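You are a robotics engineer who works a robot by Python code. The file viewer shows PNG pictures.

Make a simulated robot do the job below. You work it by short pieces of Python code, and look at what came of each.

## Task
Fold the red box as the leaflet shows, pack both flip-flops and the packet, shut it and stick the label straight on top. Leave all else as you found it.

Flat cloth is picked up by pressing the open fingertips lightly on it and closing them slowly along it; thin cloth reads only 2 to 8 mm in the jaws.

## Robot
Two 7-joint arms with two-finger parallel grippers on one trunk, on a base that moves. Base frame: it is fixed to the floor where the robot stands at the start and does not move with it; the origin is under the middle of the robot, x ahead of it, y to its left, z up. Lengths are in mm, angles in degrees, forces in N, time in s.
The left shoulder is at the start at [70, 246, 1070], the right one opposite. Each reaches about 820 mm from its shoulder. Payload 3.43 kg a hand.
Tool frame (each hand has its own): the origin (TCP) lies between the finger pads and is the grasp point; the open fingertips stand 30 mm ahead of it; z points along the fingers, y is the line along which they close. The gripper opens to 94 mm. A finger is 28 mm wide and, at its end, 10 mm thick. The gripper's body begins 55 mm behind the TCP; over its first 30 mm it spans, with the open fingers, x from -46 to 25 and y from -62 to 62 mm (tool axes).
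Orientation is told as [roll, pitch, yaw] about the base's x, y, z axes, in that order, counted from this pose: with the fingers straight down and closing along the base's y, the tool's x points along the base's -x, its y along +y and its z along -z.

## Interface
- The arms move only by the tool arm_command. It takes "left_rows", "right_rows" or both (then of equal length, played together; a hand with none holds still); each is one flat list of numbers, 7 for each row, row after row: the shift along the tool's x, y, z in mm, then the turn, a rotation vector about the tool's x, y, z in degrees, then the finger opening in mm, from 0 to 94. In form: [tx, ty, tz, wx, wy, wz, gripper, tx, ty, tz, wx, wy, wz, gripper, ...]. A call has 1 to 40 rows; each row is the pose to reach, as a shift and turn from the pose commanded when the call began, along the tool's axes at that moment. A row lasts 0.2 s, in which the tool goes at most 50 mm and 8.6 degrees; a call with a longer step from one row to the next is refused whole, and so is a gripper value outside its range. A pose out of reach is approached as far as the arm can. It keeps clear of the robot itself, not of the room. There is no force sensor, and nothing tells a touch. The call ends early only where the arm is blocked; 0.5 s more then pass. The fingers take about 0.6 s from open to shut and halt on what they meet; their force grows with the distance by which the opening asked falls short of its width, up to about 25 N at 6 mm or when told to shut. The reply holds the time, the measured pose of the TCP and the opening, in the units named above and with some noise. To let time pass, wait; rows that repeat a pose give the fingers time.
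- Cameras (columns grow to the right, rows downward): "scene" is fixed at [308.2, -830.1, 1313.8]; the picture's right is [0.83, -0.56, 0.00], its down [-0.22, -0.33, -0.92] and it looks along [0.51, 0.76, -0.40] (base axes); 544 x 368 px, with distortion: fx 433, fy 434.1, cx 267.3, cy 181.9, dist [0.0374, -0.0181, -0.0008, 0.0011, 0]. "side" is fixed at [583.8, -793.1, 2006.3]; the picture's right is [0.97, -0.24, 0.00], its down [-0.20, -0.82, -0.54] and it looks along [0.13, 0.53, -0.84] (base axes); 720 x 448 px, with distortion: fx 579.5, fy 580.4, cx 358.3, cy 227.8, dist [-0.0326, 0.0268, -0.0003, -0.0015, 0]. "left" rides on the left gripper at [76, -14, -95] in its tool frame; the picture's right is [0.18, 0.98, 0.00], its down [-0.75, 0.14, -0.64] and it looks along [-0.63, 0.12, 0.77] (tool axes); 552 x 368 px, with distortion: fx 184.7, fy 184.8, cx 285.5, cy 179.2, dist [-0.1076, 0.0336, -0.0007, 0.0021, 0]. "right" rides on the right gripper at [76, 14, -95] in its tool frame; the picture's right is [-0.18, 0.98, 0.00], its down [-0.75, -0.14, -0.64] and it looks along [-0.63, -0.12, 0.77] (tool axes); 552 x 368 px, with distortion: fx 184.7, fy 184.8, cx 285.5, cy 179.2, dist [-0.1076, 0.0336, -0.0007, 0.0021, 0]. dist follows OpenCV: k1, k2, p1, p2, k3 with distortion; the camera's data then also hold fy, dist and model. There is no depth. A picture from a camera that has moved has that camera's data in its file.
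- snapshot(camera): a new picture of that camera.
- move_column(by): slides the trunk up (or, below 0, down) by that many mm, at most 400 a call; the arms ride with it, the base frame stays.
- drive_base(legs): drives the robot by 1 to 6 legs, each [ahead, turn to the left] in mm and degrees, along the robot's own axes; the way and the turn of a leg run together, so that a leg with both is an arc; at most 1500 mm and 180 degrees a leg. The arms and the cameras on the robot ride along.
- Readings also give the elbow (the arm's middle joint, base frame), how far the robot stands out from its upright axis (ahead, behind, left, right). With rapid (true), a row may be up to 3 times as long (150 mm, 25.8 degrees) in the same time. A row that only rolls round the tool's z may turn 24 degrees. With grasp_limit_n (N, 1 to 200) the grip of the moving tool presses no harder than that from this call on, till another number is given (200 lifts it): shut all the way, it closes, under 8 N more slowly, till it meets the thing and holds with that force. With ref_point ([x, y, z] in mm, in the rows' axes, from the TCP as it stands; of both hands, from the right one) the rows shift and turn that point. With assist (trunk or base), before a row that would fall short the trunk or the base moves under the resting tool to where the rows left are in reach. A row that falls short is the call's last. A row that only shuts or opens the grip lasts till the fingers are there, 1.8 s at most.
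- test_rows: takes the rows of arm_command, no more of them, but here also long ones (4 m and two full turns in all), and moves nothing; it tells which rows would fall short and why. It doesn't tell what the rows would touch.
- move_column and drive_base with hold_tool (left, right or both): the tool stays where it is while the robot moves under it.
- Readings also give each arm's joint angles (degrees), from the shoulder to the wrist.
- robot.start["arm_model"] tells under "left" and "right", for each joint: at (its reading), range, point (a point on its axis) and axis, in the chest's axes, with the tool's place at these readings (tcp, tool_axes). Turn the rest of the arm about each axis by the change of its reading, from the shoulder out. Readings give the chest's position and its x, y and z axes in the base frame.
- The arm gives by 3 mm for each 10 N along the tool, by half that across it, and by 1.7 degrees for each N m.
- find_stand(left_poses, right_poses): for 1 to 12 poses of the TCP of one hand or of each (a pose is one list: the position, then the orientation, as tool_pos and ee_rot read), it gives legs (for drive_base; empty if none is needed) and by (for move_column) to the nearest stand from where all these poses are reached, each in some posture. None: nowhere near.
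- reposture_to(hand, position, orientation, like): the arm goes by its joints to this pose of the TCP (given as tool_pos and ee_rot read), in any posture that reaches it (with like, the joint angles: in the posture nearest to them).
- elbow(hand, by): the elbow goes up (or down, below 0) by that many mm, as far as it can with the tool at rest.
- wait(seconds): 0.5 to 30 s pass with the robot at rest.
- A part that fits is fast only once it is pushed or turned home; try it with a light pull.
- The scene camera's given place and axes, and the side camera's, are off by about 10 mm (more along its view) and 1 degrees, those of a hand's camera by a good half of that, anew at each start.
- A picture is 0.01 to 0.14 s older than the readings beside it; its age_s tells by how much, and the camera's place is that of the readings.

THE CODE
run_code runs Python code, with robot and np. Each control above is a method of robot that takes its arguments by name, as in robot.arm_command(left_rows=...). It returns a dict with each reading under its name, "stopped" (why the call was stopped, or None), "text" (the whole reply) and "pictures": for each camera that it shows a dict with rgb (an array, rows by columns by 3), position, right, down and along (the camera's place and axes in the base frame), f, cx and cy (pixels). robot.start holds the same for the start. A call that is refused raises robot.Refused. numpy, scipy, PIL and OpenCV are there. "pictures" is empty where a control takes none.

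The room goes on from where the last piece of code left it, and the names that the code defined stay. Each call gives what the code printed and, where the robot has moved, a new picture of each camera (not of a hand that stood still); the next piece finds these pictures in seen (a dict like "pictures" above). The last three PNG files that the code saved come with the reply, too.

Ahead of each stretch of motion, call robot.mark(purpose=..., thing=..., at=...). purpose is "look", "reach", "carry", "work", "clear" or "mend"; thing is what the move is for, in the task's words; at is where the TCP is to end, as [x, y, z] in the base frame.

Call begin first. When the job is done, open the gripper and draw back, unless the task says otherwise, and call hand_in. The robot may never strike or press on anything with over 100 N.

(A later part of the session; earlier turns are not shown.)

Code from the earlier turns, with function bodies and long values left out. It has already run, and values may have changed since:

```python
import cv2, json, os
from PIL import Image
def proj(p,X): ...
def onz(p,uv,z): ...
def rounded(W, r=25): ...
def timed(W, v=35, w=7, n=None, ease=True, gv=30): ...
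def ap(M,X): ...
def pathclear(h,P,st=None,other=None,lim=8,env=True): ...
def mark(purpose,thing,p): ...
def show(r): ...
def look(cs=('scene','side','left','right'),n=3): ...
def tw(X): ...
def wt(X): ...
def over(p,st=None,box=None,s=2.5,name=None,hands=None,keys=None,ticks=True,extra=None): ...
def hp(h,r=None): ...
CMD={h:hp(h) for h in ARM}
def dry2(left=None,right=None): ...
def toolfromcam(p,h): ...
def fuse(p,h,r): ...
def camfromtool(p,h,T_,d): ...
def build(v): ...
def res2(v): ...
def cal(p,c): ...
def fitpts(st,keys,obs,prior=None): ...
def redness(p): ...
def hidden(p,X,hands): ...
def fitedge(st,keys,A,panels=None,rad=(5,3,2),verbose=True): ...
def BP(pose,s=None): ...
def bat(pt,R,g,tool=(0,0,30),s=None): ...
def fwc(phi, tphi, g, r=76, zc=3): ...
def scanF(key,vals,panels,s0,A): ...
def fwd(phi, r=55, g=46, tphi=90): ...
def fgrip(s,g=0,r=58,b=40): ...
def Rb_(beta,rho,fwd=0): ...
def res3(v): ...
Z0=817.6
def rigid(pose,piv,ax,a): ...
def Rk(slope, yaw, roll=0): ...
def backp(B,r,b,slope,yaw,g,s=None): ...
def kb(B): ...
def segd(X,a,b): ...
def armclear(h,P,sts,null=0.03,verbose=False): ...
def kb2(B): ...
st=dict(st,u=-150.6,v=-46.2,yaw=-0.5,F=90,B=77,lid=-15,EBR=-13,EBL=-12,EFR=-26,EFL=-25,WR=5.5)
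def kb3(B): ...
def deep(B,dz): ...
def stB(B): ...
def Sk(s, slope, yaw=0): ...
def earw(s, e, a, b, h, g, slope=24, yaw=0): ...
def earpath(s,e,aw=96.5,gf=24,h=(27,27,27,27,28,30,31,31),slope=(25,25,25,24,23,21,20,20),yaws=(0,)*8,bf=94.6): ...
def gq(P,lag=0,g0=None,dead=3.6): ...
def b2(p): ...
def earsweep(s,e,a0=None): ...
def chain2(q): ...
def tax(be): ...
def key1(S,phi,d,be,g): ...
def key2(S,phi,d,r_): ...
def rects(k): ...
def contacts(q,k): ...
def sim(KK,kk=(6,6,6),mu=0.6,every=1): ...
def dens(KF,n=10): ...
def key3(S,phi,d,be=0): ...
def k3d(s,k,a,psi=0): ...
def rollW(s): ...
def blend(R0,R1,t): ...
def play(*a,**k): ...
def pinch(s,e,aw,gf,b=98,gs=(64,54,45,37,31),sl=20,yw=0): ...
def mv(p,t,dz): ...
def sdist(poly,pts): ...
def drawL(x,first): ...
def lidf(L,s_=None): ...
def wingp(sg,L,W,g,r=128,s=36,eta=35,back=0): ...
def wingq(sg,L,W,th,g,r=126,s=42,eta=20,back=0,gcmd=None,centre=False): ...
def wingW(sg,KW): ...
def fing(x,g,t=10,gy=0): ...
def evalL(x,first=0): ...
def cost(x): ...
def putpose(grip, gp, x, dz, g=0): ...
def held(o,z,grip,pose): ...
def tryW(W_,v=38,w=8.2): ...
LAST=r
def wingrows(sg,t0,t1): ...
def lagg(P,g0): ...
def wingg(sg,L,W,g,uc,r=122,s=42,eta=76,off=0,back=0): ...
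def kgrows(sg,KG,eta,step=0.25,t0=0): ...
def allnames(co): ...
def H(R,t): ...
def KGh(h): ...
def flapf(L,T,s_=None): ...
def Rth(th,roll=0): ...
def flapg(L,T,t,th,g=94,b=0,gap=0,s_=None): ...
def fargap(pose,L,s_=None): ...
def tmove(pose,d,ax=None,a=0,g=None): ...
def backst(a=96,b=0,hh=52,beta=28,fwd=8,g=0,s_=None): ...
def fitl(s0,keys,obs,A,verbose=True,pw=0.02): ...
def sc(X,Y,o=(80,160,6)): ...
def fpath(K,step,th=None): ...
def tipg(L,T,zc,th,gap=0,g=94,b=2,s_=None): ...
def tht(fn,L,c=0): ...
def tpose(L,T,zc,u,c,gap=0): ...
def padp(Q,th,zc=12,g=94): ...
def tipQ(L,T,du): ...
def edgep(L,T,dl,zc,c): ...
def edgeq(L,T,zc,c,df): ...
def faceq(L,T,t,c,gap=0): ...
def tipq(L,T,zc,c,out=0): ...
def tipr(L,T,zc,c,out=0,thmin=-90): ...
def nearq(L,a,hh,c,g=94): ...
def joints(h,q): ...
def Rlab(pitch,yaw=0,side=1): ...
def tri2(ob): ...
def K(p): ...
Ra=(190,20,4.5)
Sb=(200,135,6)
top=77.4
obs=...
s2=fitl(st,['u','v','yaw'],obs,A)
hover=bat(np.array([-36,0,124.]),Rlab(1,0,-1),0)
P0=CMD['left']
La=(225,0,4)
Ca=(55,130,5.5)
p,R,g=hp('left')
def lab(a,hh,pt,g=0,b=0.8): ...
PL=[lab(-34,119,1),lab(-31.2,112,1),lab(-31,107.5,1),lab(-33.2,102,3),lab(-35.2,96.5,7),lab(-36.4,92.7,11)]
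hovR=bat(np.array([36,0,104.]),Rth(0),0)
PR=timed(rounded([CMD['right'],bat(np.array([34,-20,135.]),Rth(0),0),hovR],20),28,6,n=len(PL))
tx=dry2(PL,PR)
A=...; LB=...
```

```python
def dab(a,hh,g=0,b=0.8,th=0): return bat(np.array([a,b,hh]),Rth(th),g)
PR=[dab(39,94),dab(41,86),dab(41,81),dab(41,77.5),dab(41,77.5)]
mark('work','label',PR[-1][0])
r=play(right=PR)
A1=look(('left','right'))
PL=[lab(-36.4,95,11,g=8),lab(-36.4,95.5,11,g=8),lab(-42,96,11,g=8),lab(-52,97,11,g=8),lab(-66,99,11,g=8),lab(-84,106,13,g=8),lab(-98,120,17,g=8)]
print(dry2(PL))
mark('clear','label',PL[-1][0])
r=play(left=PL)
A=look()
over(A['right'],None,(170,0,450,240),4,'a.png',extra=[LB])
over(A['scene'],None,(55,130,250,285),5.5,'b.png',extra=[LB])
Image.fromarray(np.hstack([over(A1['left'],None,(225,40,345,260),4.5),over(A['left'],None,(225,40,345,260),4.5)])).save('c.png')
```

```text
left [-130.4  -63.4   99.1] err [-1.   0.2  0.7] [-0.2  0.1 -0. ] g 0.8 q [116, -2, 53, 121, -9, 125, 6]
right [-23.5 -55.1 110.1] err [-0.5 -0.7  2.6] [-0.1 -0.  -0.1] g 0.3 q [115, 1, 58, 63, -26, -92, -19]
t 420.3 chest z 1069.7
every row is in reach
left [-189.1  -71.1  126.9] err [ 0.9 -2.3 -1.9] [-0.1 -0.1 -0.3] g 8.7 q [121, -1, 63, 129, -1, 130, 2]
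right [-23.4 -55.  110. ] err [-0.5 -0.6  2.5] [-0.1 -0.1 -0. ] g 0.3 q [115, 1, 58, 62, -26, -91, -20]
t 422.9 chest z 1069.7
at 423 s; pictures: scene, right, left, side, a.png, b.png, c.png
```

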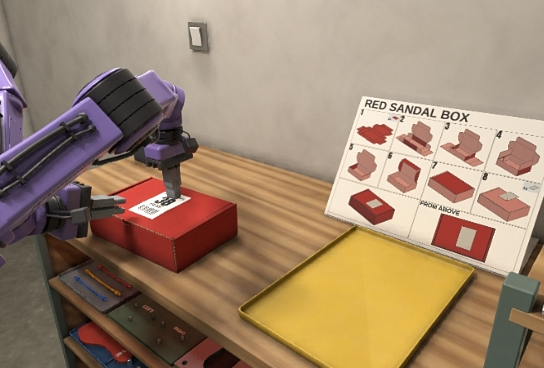

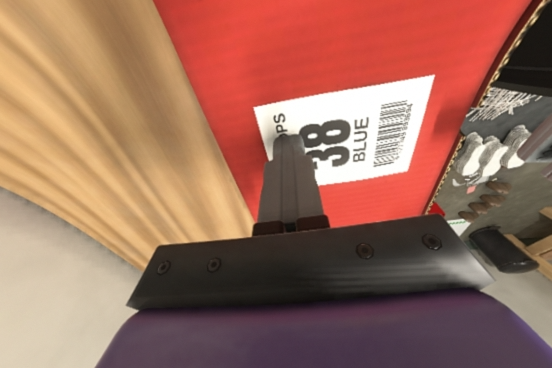

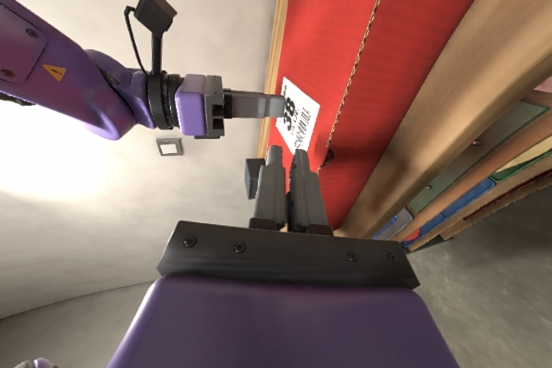

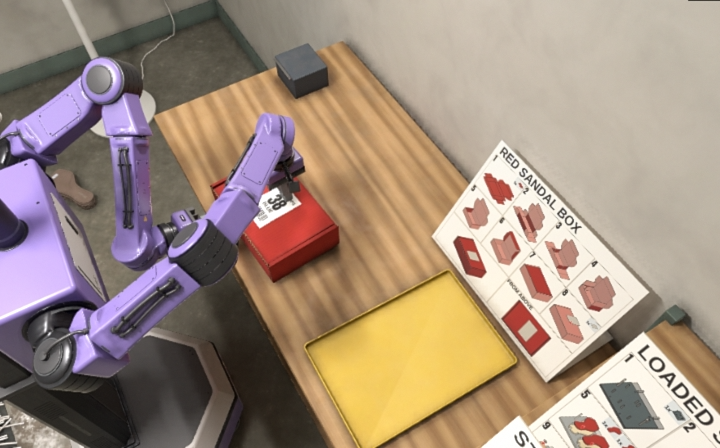

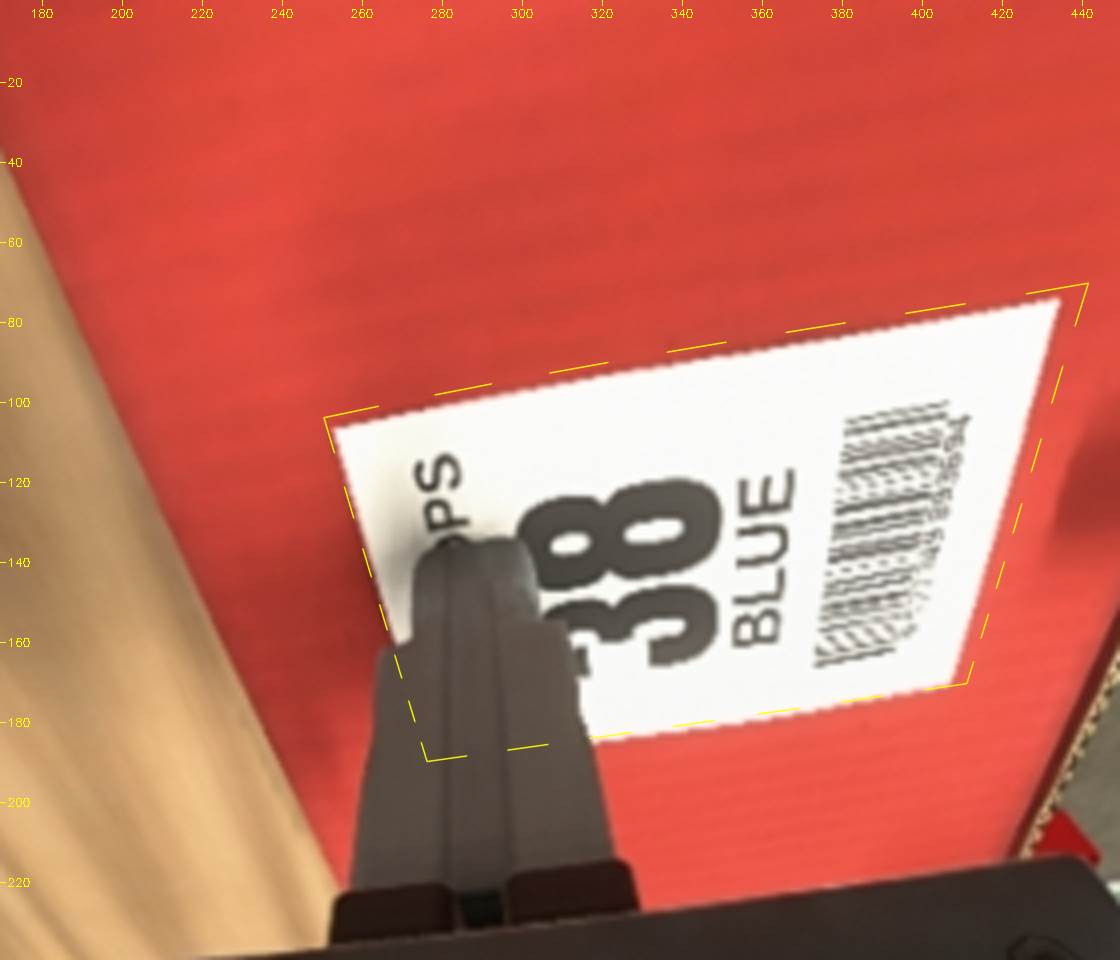

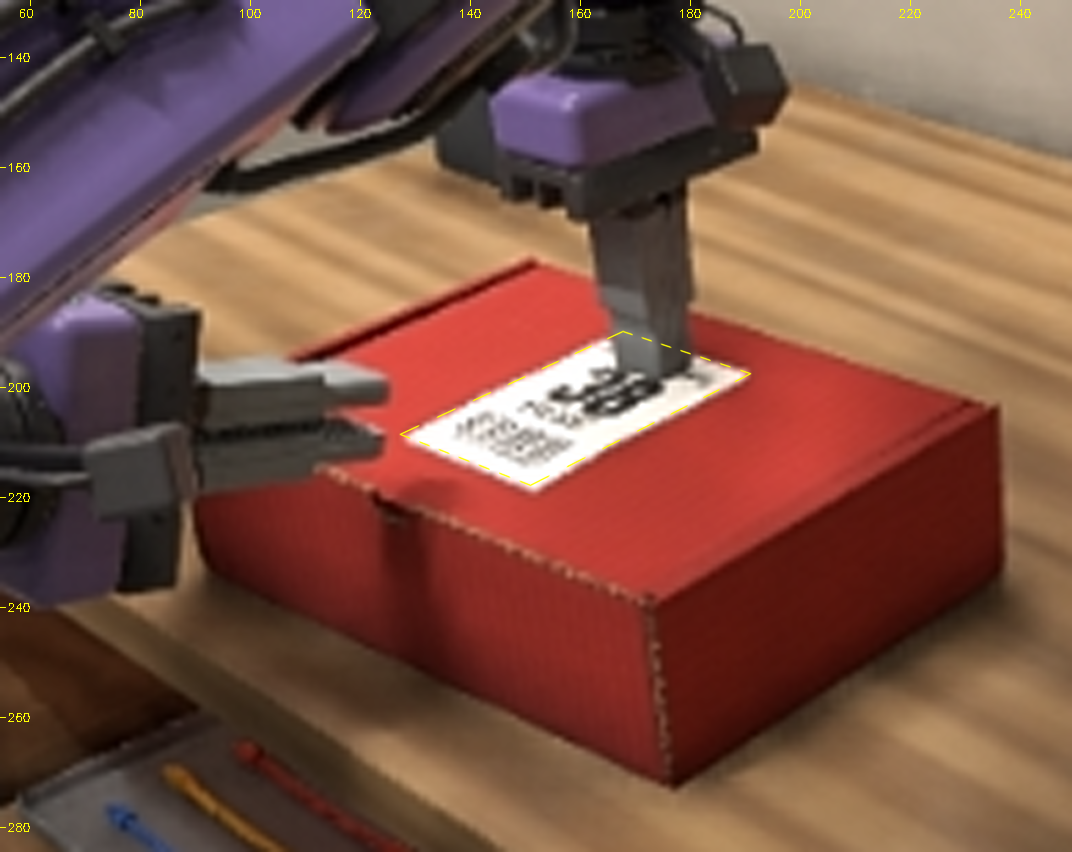

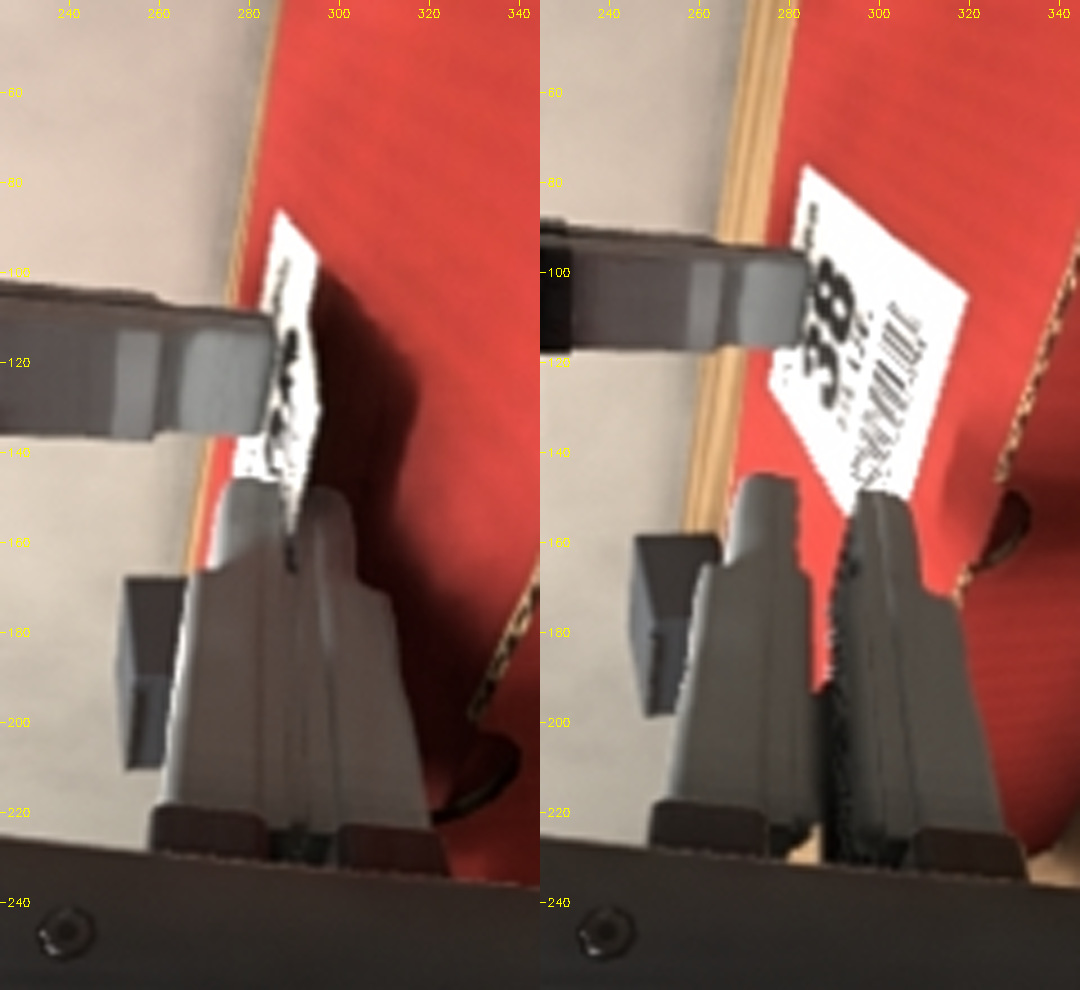

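```python
def labcorners(A,c_='right'):
    p=A[c_]; im=p['rgb'].astype(float); w=(im[...,2]>170)&(im[...,1]>170)
    uv=proj(p,tw(BP((np.array([-30,-20,78.]),np.eye(3),0))[0][None]))[0]
    n,lab_=cv2.connectedComponents(cv2.morphologyEx(w.astype(np.uint8),cv2.MORPH_CLOSE,np.ones((5,5),np.uint8)))
    k=lab_[int(uv[1]),int(uv[0])]
    cs=max(cv2.findContours((lab_==k).astype(np.uint8),cv2.RETR_EXTERNAL,cv2.CHAIN_APPROX_NONE)[0],key=len)[:,0].astype(float)
    X=np.array([b2(x) for x in wt(onz(p,cs,Z0+78))])
    e=X[(X[:,1]<-28)&(np.abs(X[:,0])<48)]; sl=np.polyfit(e[:,0],e[:,1],1)
    print(c_,'a',np.round([X[:,0].min(),X[:,0].max()],1),'b',np.round([X[:,1].min(),X[:,1].max()],1),'right edge slope deg',round(np.degrees(np.arctan(sl[0])),2),'b0',round(sl[1],1))
    return X
X=labcorners(A)
restL=(np.array([-205,190,215.]),Rlab(32,8,-1),60)
PL=gq(timed(rounded([CMD['left'],(CMD['left'][0]+[-8,30,35],Rlab(22,5,-1),20),restL],25),36,6),g0=8)
PR=[dab(37,77.8),dab(32,77.8),dab(27,77.8),dab(23,77.8)]
pathclear('left',PL,st,hp('right'),lim=30)
tx=dry2(PL,PR); print(tx,len(PL))
if tx.startswith('every'):
    mark('work','label',PR[-1][0])
    r=play(left=PL,right=PR)
    A=look(); X=labcorners(A)
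    over(A['right'],None,(150,0,450,240),3.5,'a.png',extra=[LB])
    over(A['scene'],None,(55,130,250,285),5.5,'b.png',extra=[LB])
```

```text
right a [-55.  57.] b [-36.4  40. ] right edge slope deg 0.13 b0 -35.6
left 10 clear: 
left hand would fall short: row 4, 5, 6, 7, 8, 9, 10 (row 4: joint 4 at its end (1 is at the shoulder); short by 20.0 mm and 1.0 degrees; the last pose is in reach with the trunk moved by -150.0 mm; with assist the robot looks for a place from which the rows are in reach) 10
at 423 s; pictures: scene, side
```

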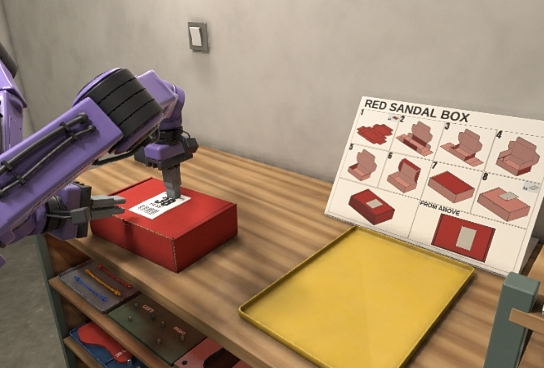

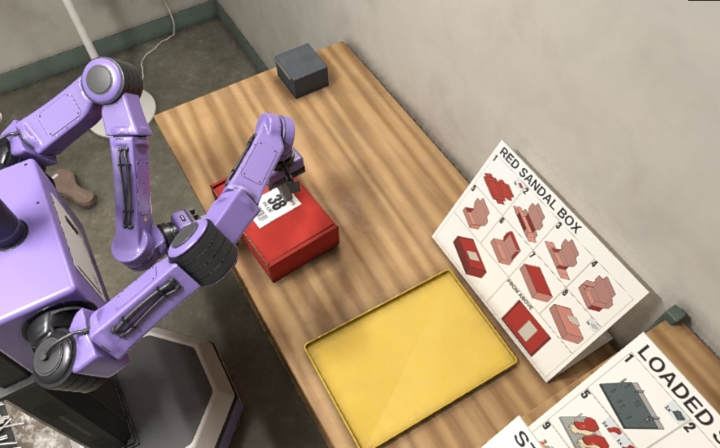

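```python
restL=(np.array([-85,215,230.]),Rlab(35,5,-1),60)
PL=gq(timed(rounded([CMD['left'],(np.array([-168,20,180.]),Rlab(24,3,-1),20),(np.array([-110,125,218.]),Rlab(31,4,-1),45),restL],25),36,6),g0=8)
pathclear('left',PL,st,hp('right'),lim=60)
tx=dry2(PL,PR); print(tx,len(PL))
if tx.startswith('every'):
    mark('work','label',PR[-1][0])
    r=play(left=PL,right=PR)
    A=look(); X=labcorners(A)
    over(A['right'],None,(150,0,450,240),3.5,'a.png',extra=[LB])
    over(A['scene'],None,(55,130,250,285),5.5,'b.png',extra=[LB])
```

```text
left 11 clear: tip+/F 37.3@0, tip+/lid 37.6@0, tip+/T 37.6@0, tip-/otherhand 47.7@2, fin+/F 52.1@0, fin+/lid 53.2@0, fin+/T 53.2@0, tip-/F 53.8@0, tip-/lid 53.8@0, tip-/T 53.8@0, tip+/otherhand 58.9@3
every row is in reach 11
left [-86.1 215.5 228.4] err [-1.1  0.5 -1.6] [ 0.2  0.  -0.1] g 60.5 q [127, 78, 69, 136, 31, 86, -45]
right [-40.1 -56.1 109.8] err [ 0.7 -0.2  2. ] [ 0.  -0.2  0.1] g 0.3 q [116, 4, 58, 69, -27, -89, -17]
t 425.6 chest z 1070.5
right a [-61.3  51.9] b [-36.4  39.5] right edge slope deg 0.24 b0 -35.7
at 426 s; pictures: scene, right, left, side, a.png, b.png
```

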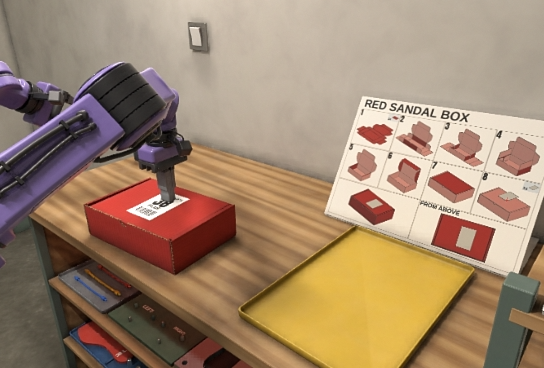

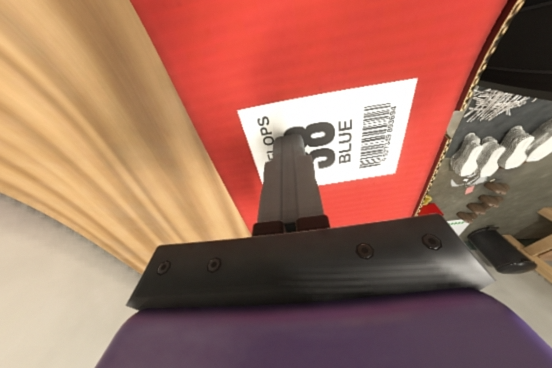

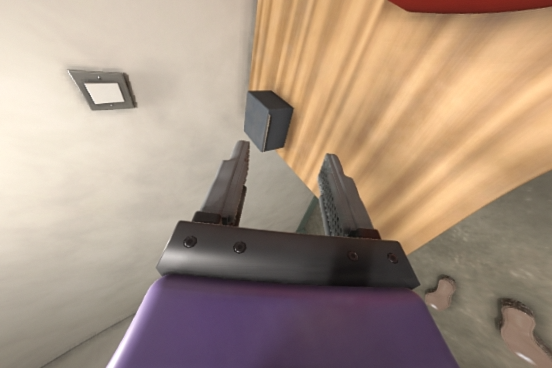

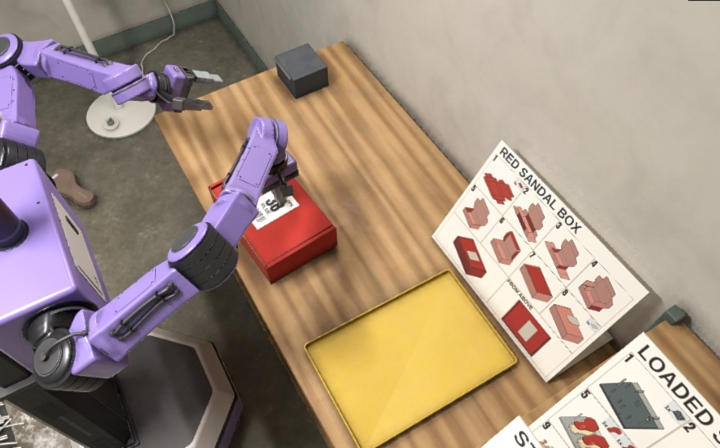

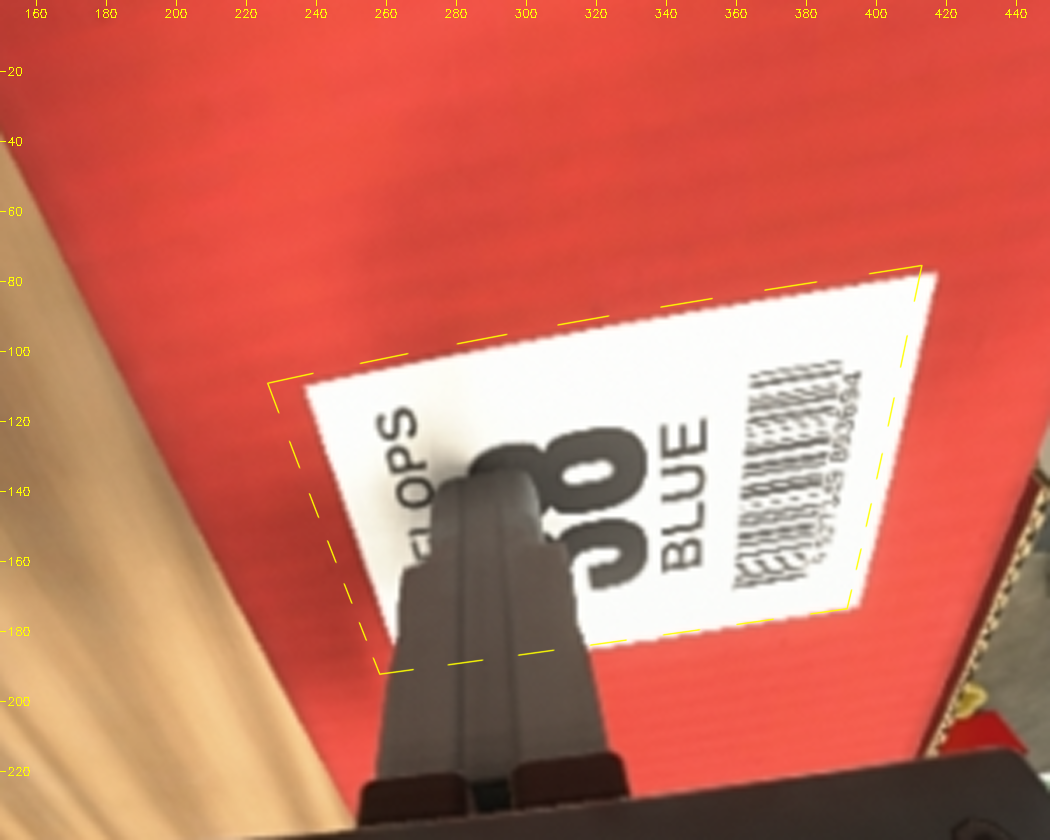

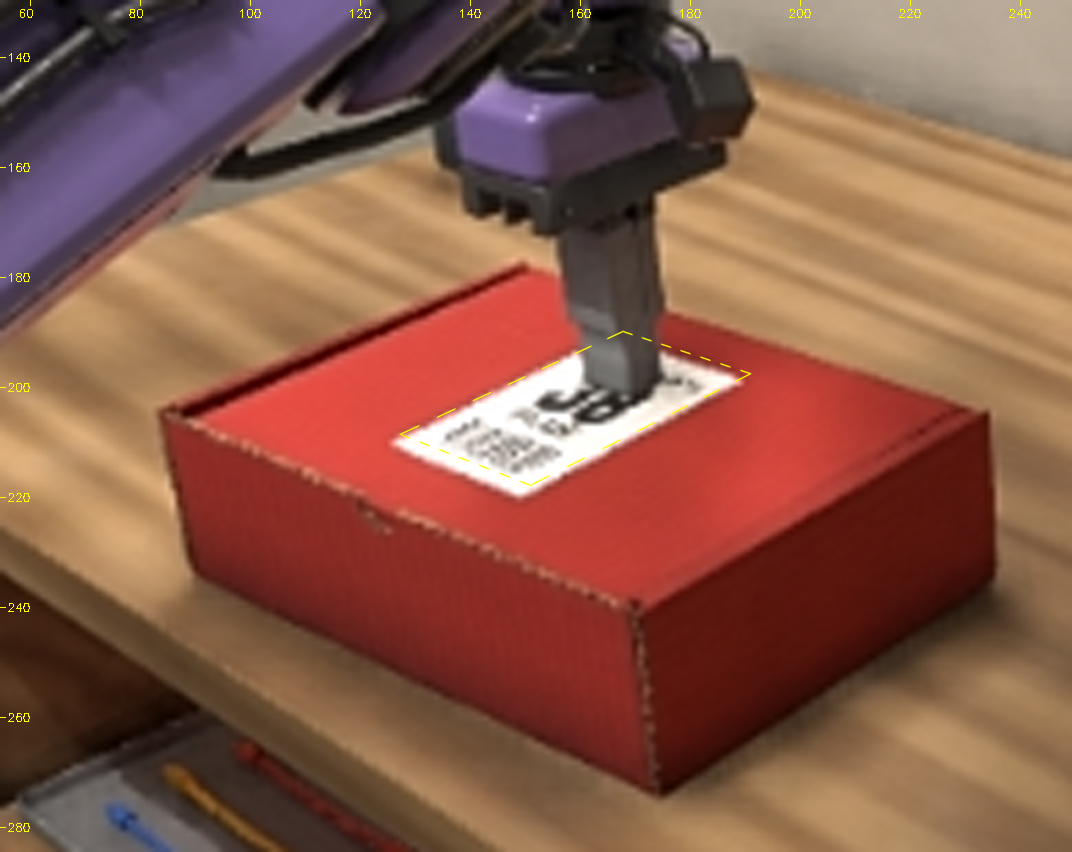

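```python
st.update(u=st['u']-5.5,v=st['v']-0.5)
a0=float(b2(CMD['right'][0])[0]); print(a0)
PR=[dab(a0,86)]
for a_,hh in ((4,77.4),(-21,77.0),(-45,76.4)):
    PR+=[dab(a_+3,88),dab(a_,83),dab(a_,hh),dab(a_,hh),dab(a_,hh),dab(a_,86)]
tx=dry2(None,PR); print(tx,len(PR))
mark('work','label',PR[-2][0])
r=play(right=PR)
restR=(np.array([-95,-290,250.]),Rth(12),60)
PR=gq(timed(rounded([CMD['right'],(CMD['right'][0]+[0,-8,55],CMD['right'][1],15),restR],30),36,6),g0=0)
tx=dry2(None,PR); print(tx)
if tx.startswith('every'):
    mark('clear','red box',PR[-1][0])
    r=play(right=PR)
A=look()
over(A['right'],None,None,2,'a.png')
over(A['scene'],None,(55,130,250,285),5.5,'b.png')
over(A['side'],None,(195,135,350,295),6,'c.png')
```

```text
28.522617587971677
every row is in reach 19
left [-86.1 215.6 228.2] err [-1.1  0.6 -1.8] [ 0.3  0.  -0.1] g 60.5 q [127, 78, 69, 136, 31, 86, -45]
right [-114.6  -62.5  116.8] err [-0.5 -0.2  0.8] [ 0.  0. -0.] g 0.3 q [125, 11, 58, 91, -30, -82, -10]
t 430.0 chest z 1070.5
every row is in reach
left [-86.3 215.5 228.3] err [-1.3  0.5 -1.7] [ 0.3  0.  -0.1] g 60.5 q [127, 78, 69, 136, 31, 86, -45]
right [ -94.2 -290.   249.2] err [ 0.8  0.  -0.8] [-0.1  0.1  0.2] g 59.7 q [146, 46, 51, 103, -33, -97, -18]
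t 432.5 chest z 1070.5
at 432 s; pictures: scene, right, side, a.png, b.png, c.png
```

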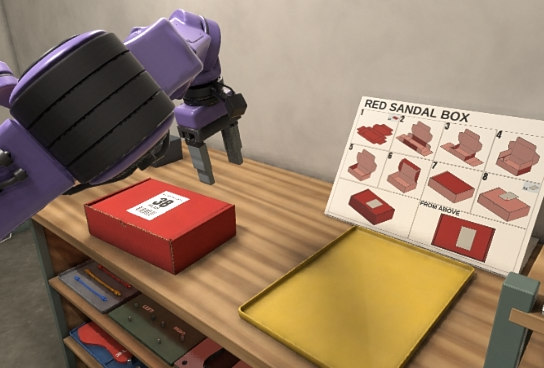

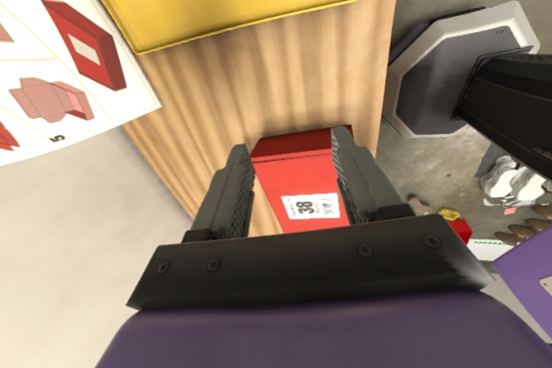

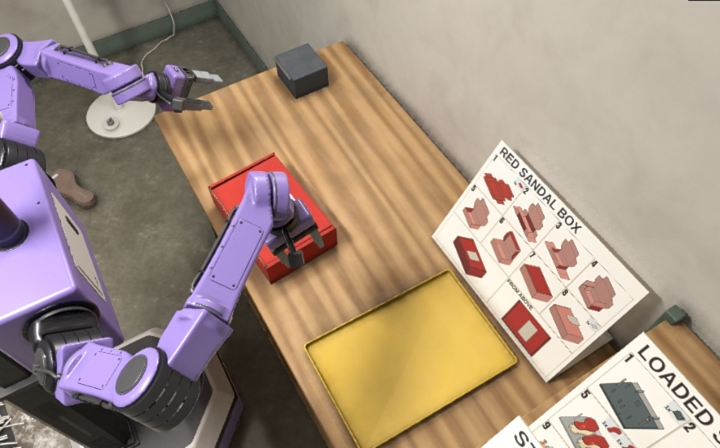

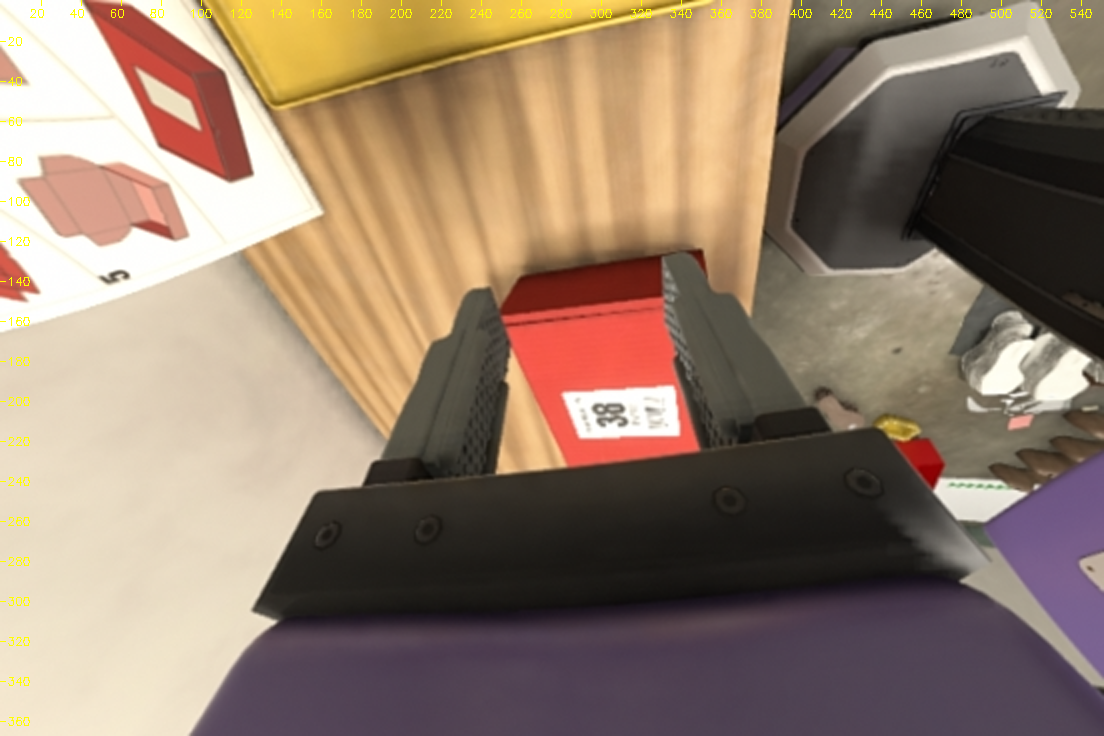

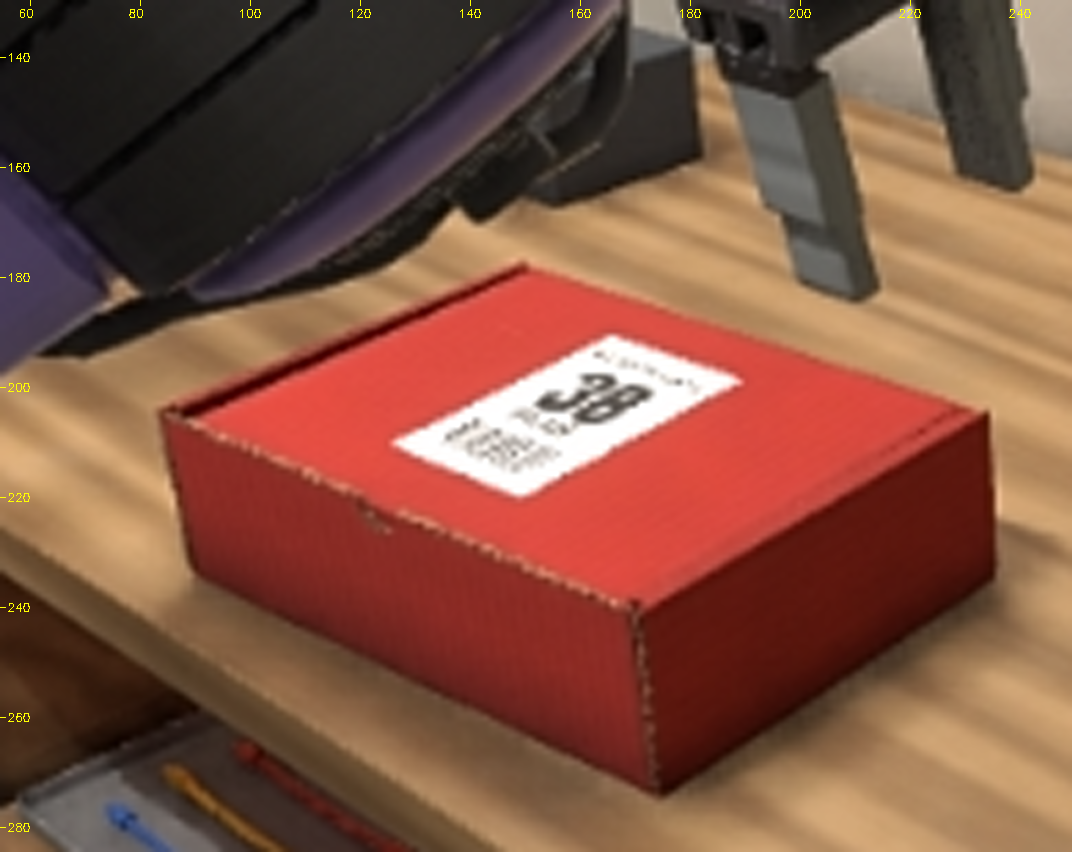

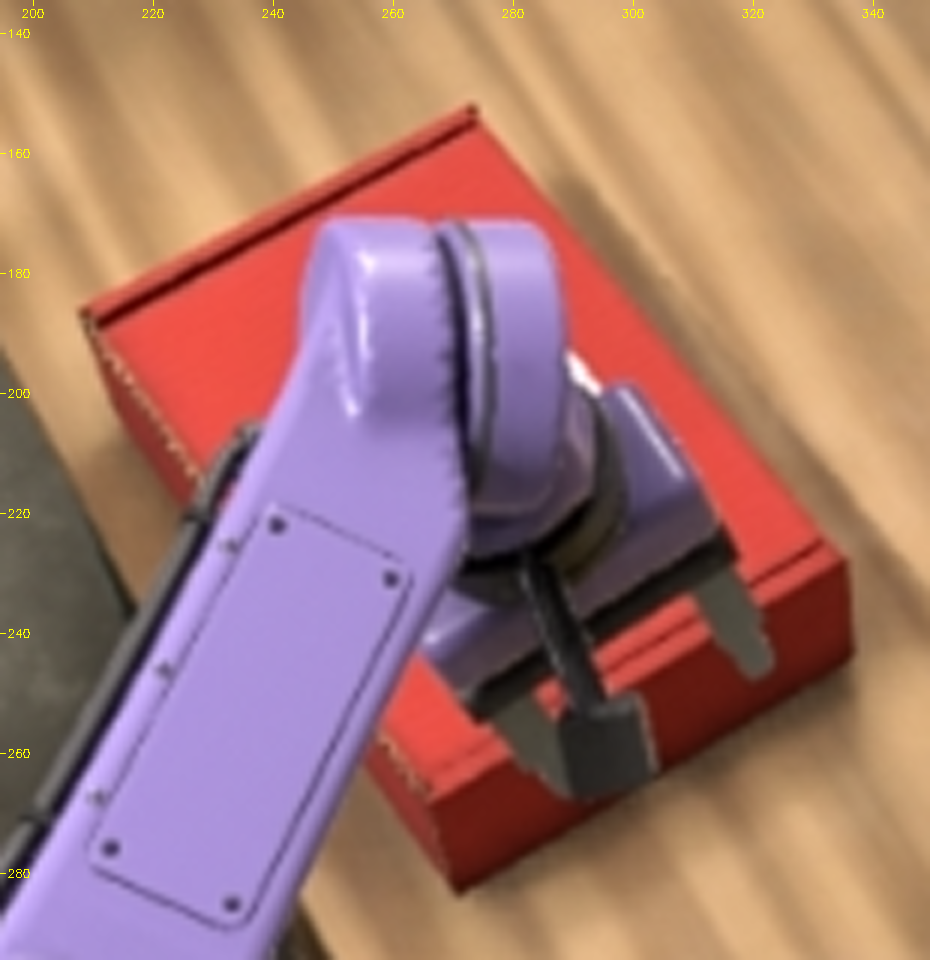

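```python
A0=A
r=robot.wait(seconds=10); LAST=r
A=look()
d=np.abs(A['scene']['rgb'].astype(float)-A0['scene']['rgb'].astype(float))[170:280,80:240].mean(2); print('change over the wait: mean',d.mean().round(2),'max',d.max().round(1))
Ca=(55,130,5.5); Sb=(195,135,6)
obs=[('scene',sc(662,797,Ca),'base',(-91.5,-138,-1),None),('scene',sc(997,577,Ca),'base',(91.5,-138,-1),None),('scene',sc(989,412,Ca),'base',(90.5,-138.2,top),None),('scene',sc(159,411,Ca),'base',(-90.5,138.2,top),None),('scene',sc(523,262,Ca),'base',(90.5,138.2,top),None),('scene',sc(193,573,Ca),'base',(-92,137,-1),None)]
s2=fitl(st,['u','v','yaw'],obs,A); st.update({k:s2[k] for k in ('u','v','yaw')})
Cn=np.array([b2(wt(onz(A['scene'],np.array([sc(*uv,Ca)]),Z0+77.5))[0]) for uv in ((614,333),(744,382),(521,498),(391,443))])
print(np.round(Cn,1),'centre',Cn.mean(0).round(1)); e=(Cn[0]-Cn[3])+(Cn[1]-Cn[2]); print('skew',np.degrees(np.arctan2(e[1],e[0])).round(2))
s0=robot.start['pictures']
Image.fromarray(np.vstack([np.hstack([cv2.resize(s0['side']['rgb'],(720,448)),A['side']['rgb']]),np.hstack([cv2.resize(s0['scene']['rgb'],(720,487)),cv2.resize(A['scene']['rgb'],(720,487))])]).astype(np.uint8)).save('a.png')
over(A['scene'],None,(320,90,544,285),5,'b.png',ticks=False)
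over(A['scene'],None,(75,165,245,280),6,'c.png',ticks=False)
```

```text
change over the wait: mean 0.64 max 46.7
{'u': -68.4, 'v': -60.1, 'yaw': 4.8} [[0.3, 0.5], [-0.7, 0.5], [-1.1, -0.5], [1.1, -0.7], [-0.6, -0.2], [1.0, 1.1]]
[[ 60.7  42.7  77.5]
 [ 56.9 -38.9  77.5]
 [-60.8 -40.6  77.5]
 [-59.   37.3  77.5]] centre [-0.5  0.1 77.5]
skew 1.72
at 442 s; pictures: scene, side, a.png, b.png, c.png
```

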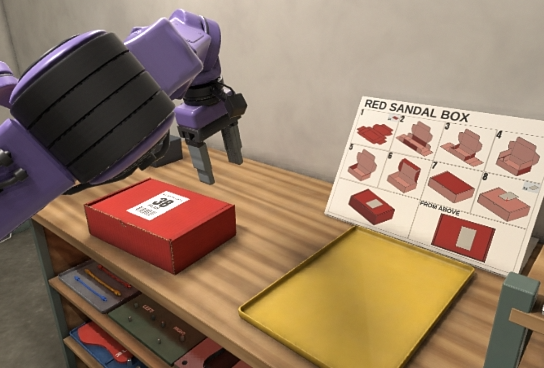

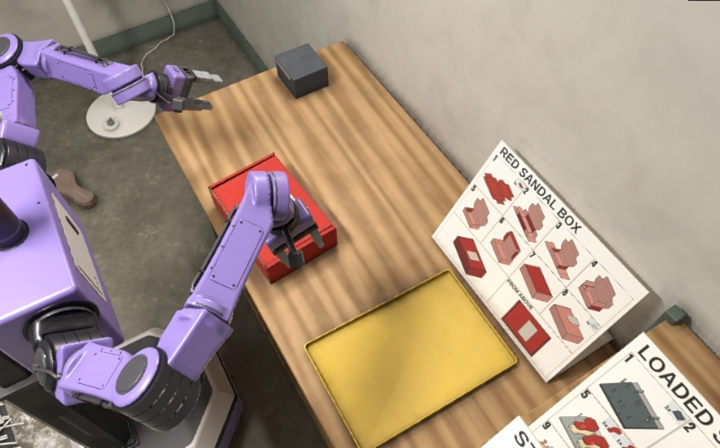

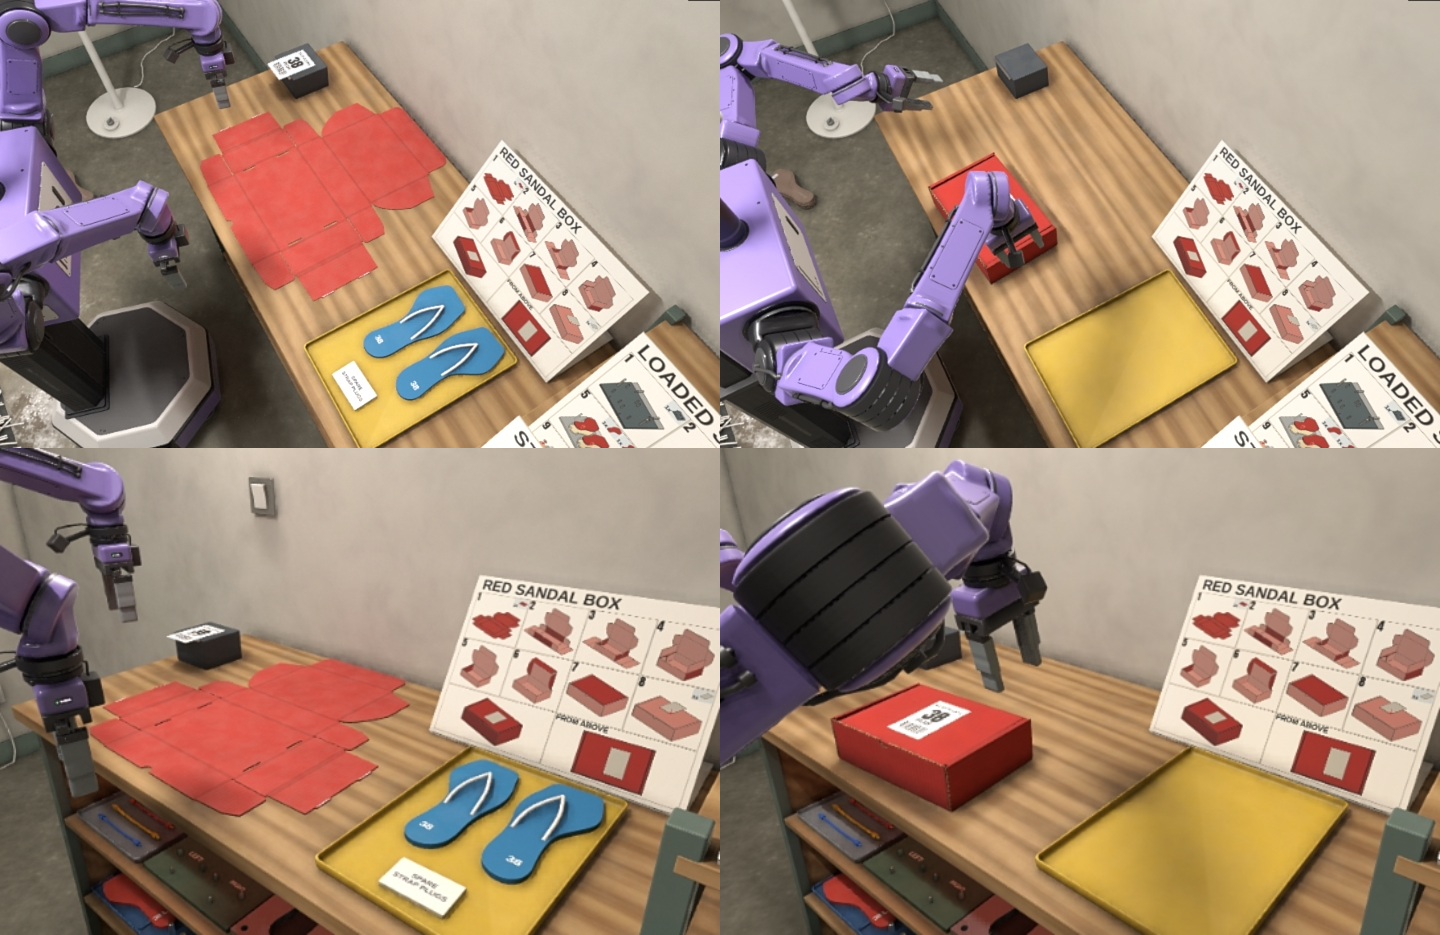

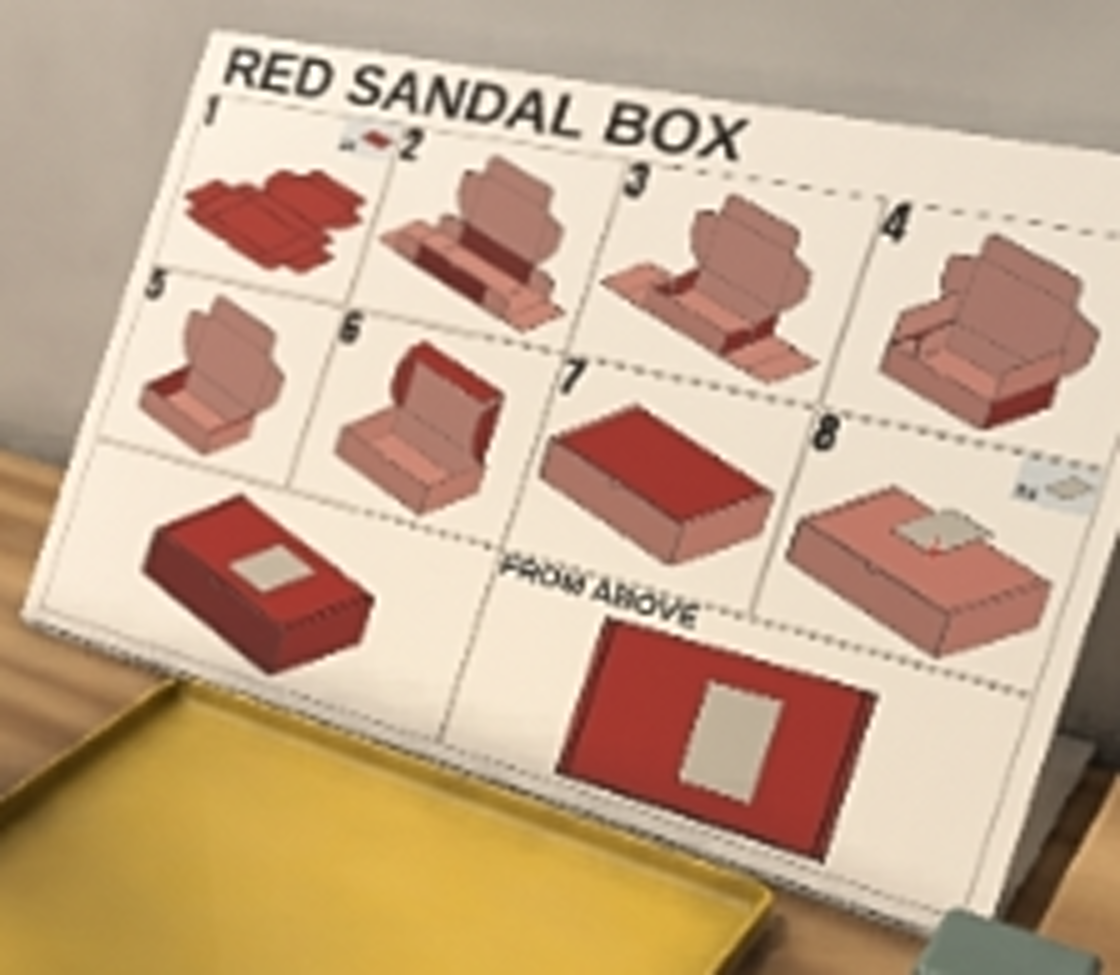

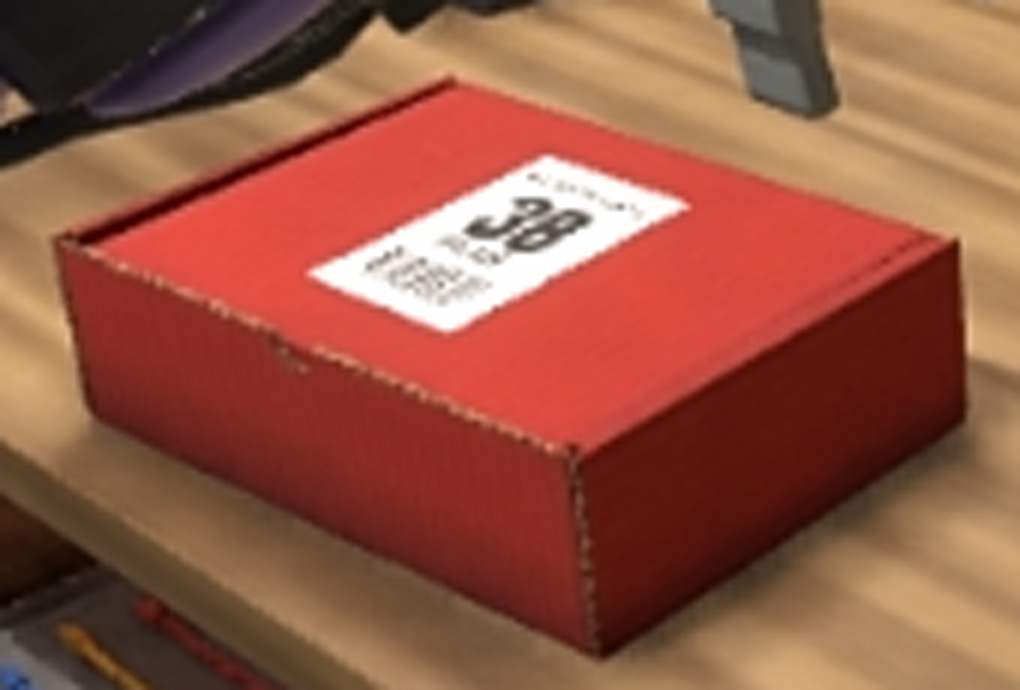

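Request:
hand_in()

```text
Handed in.
```

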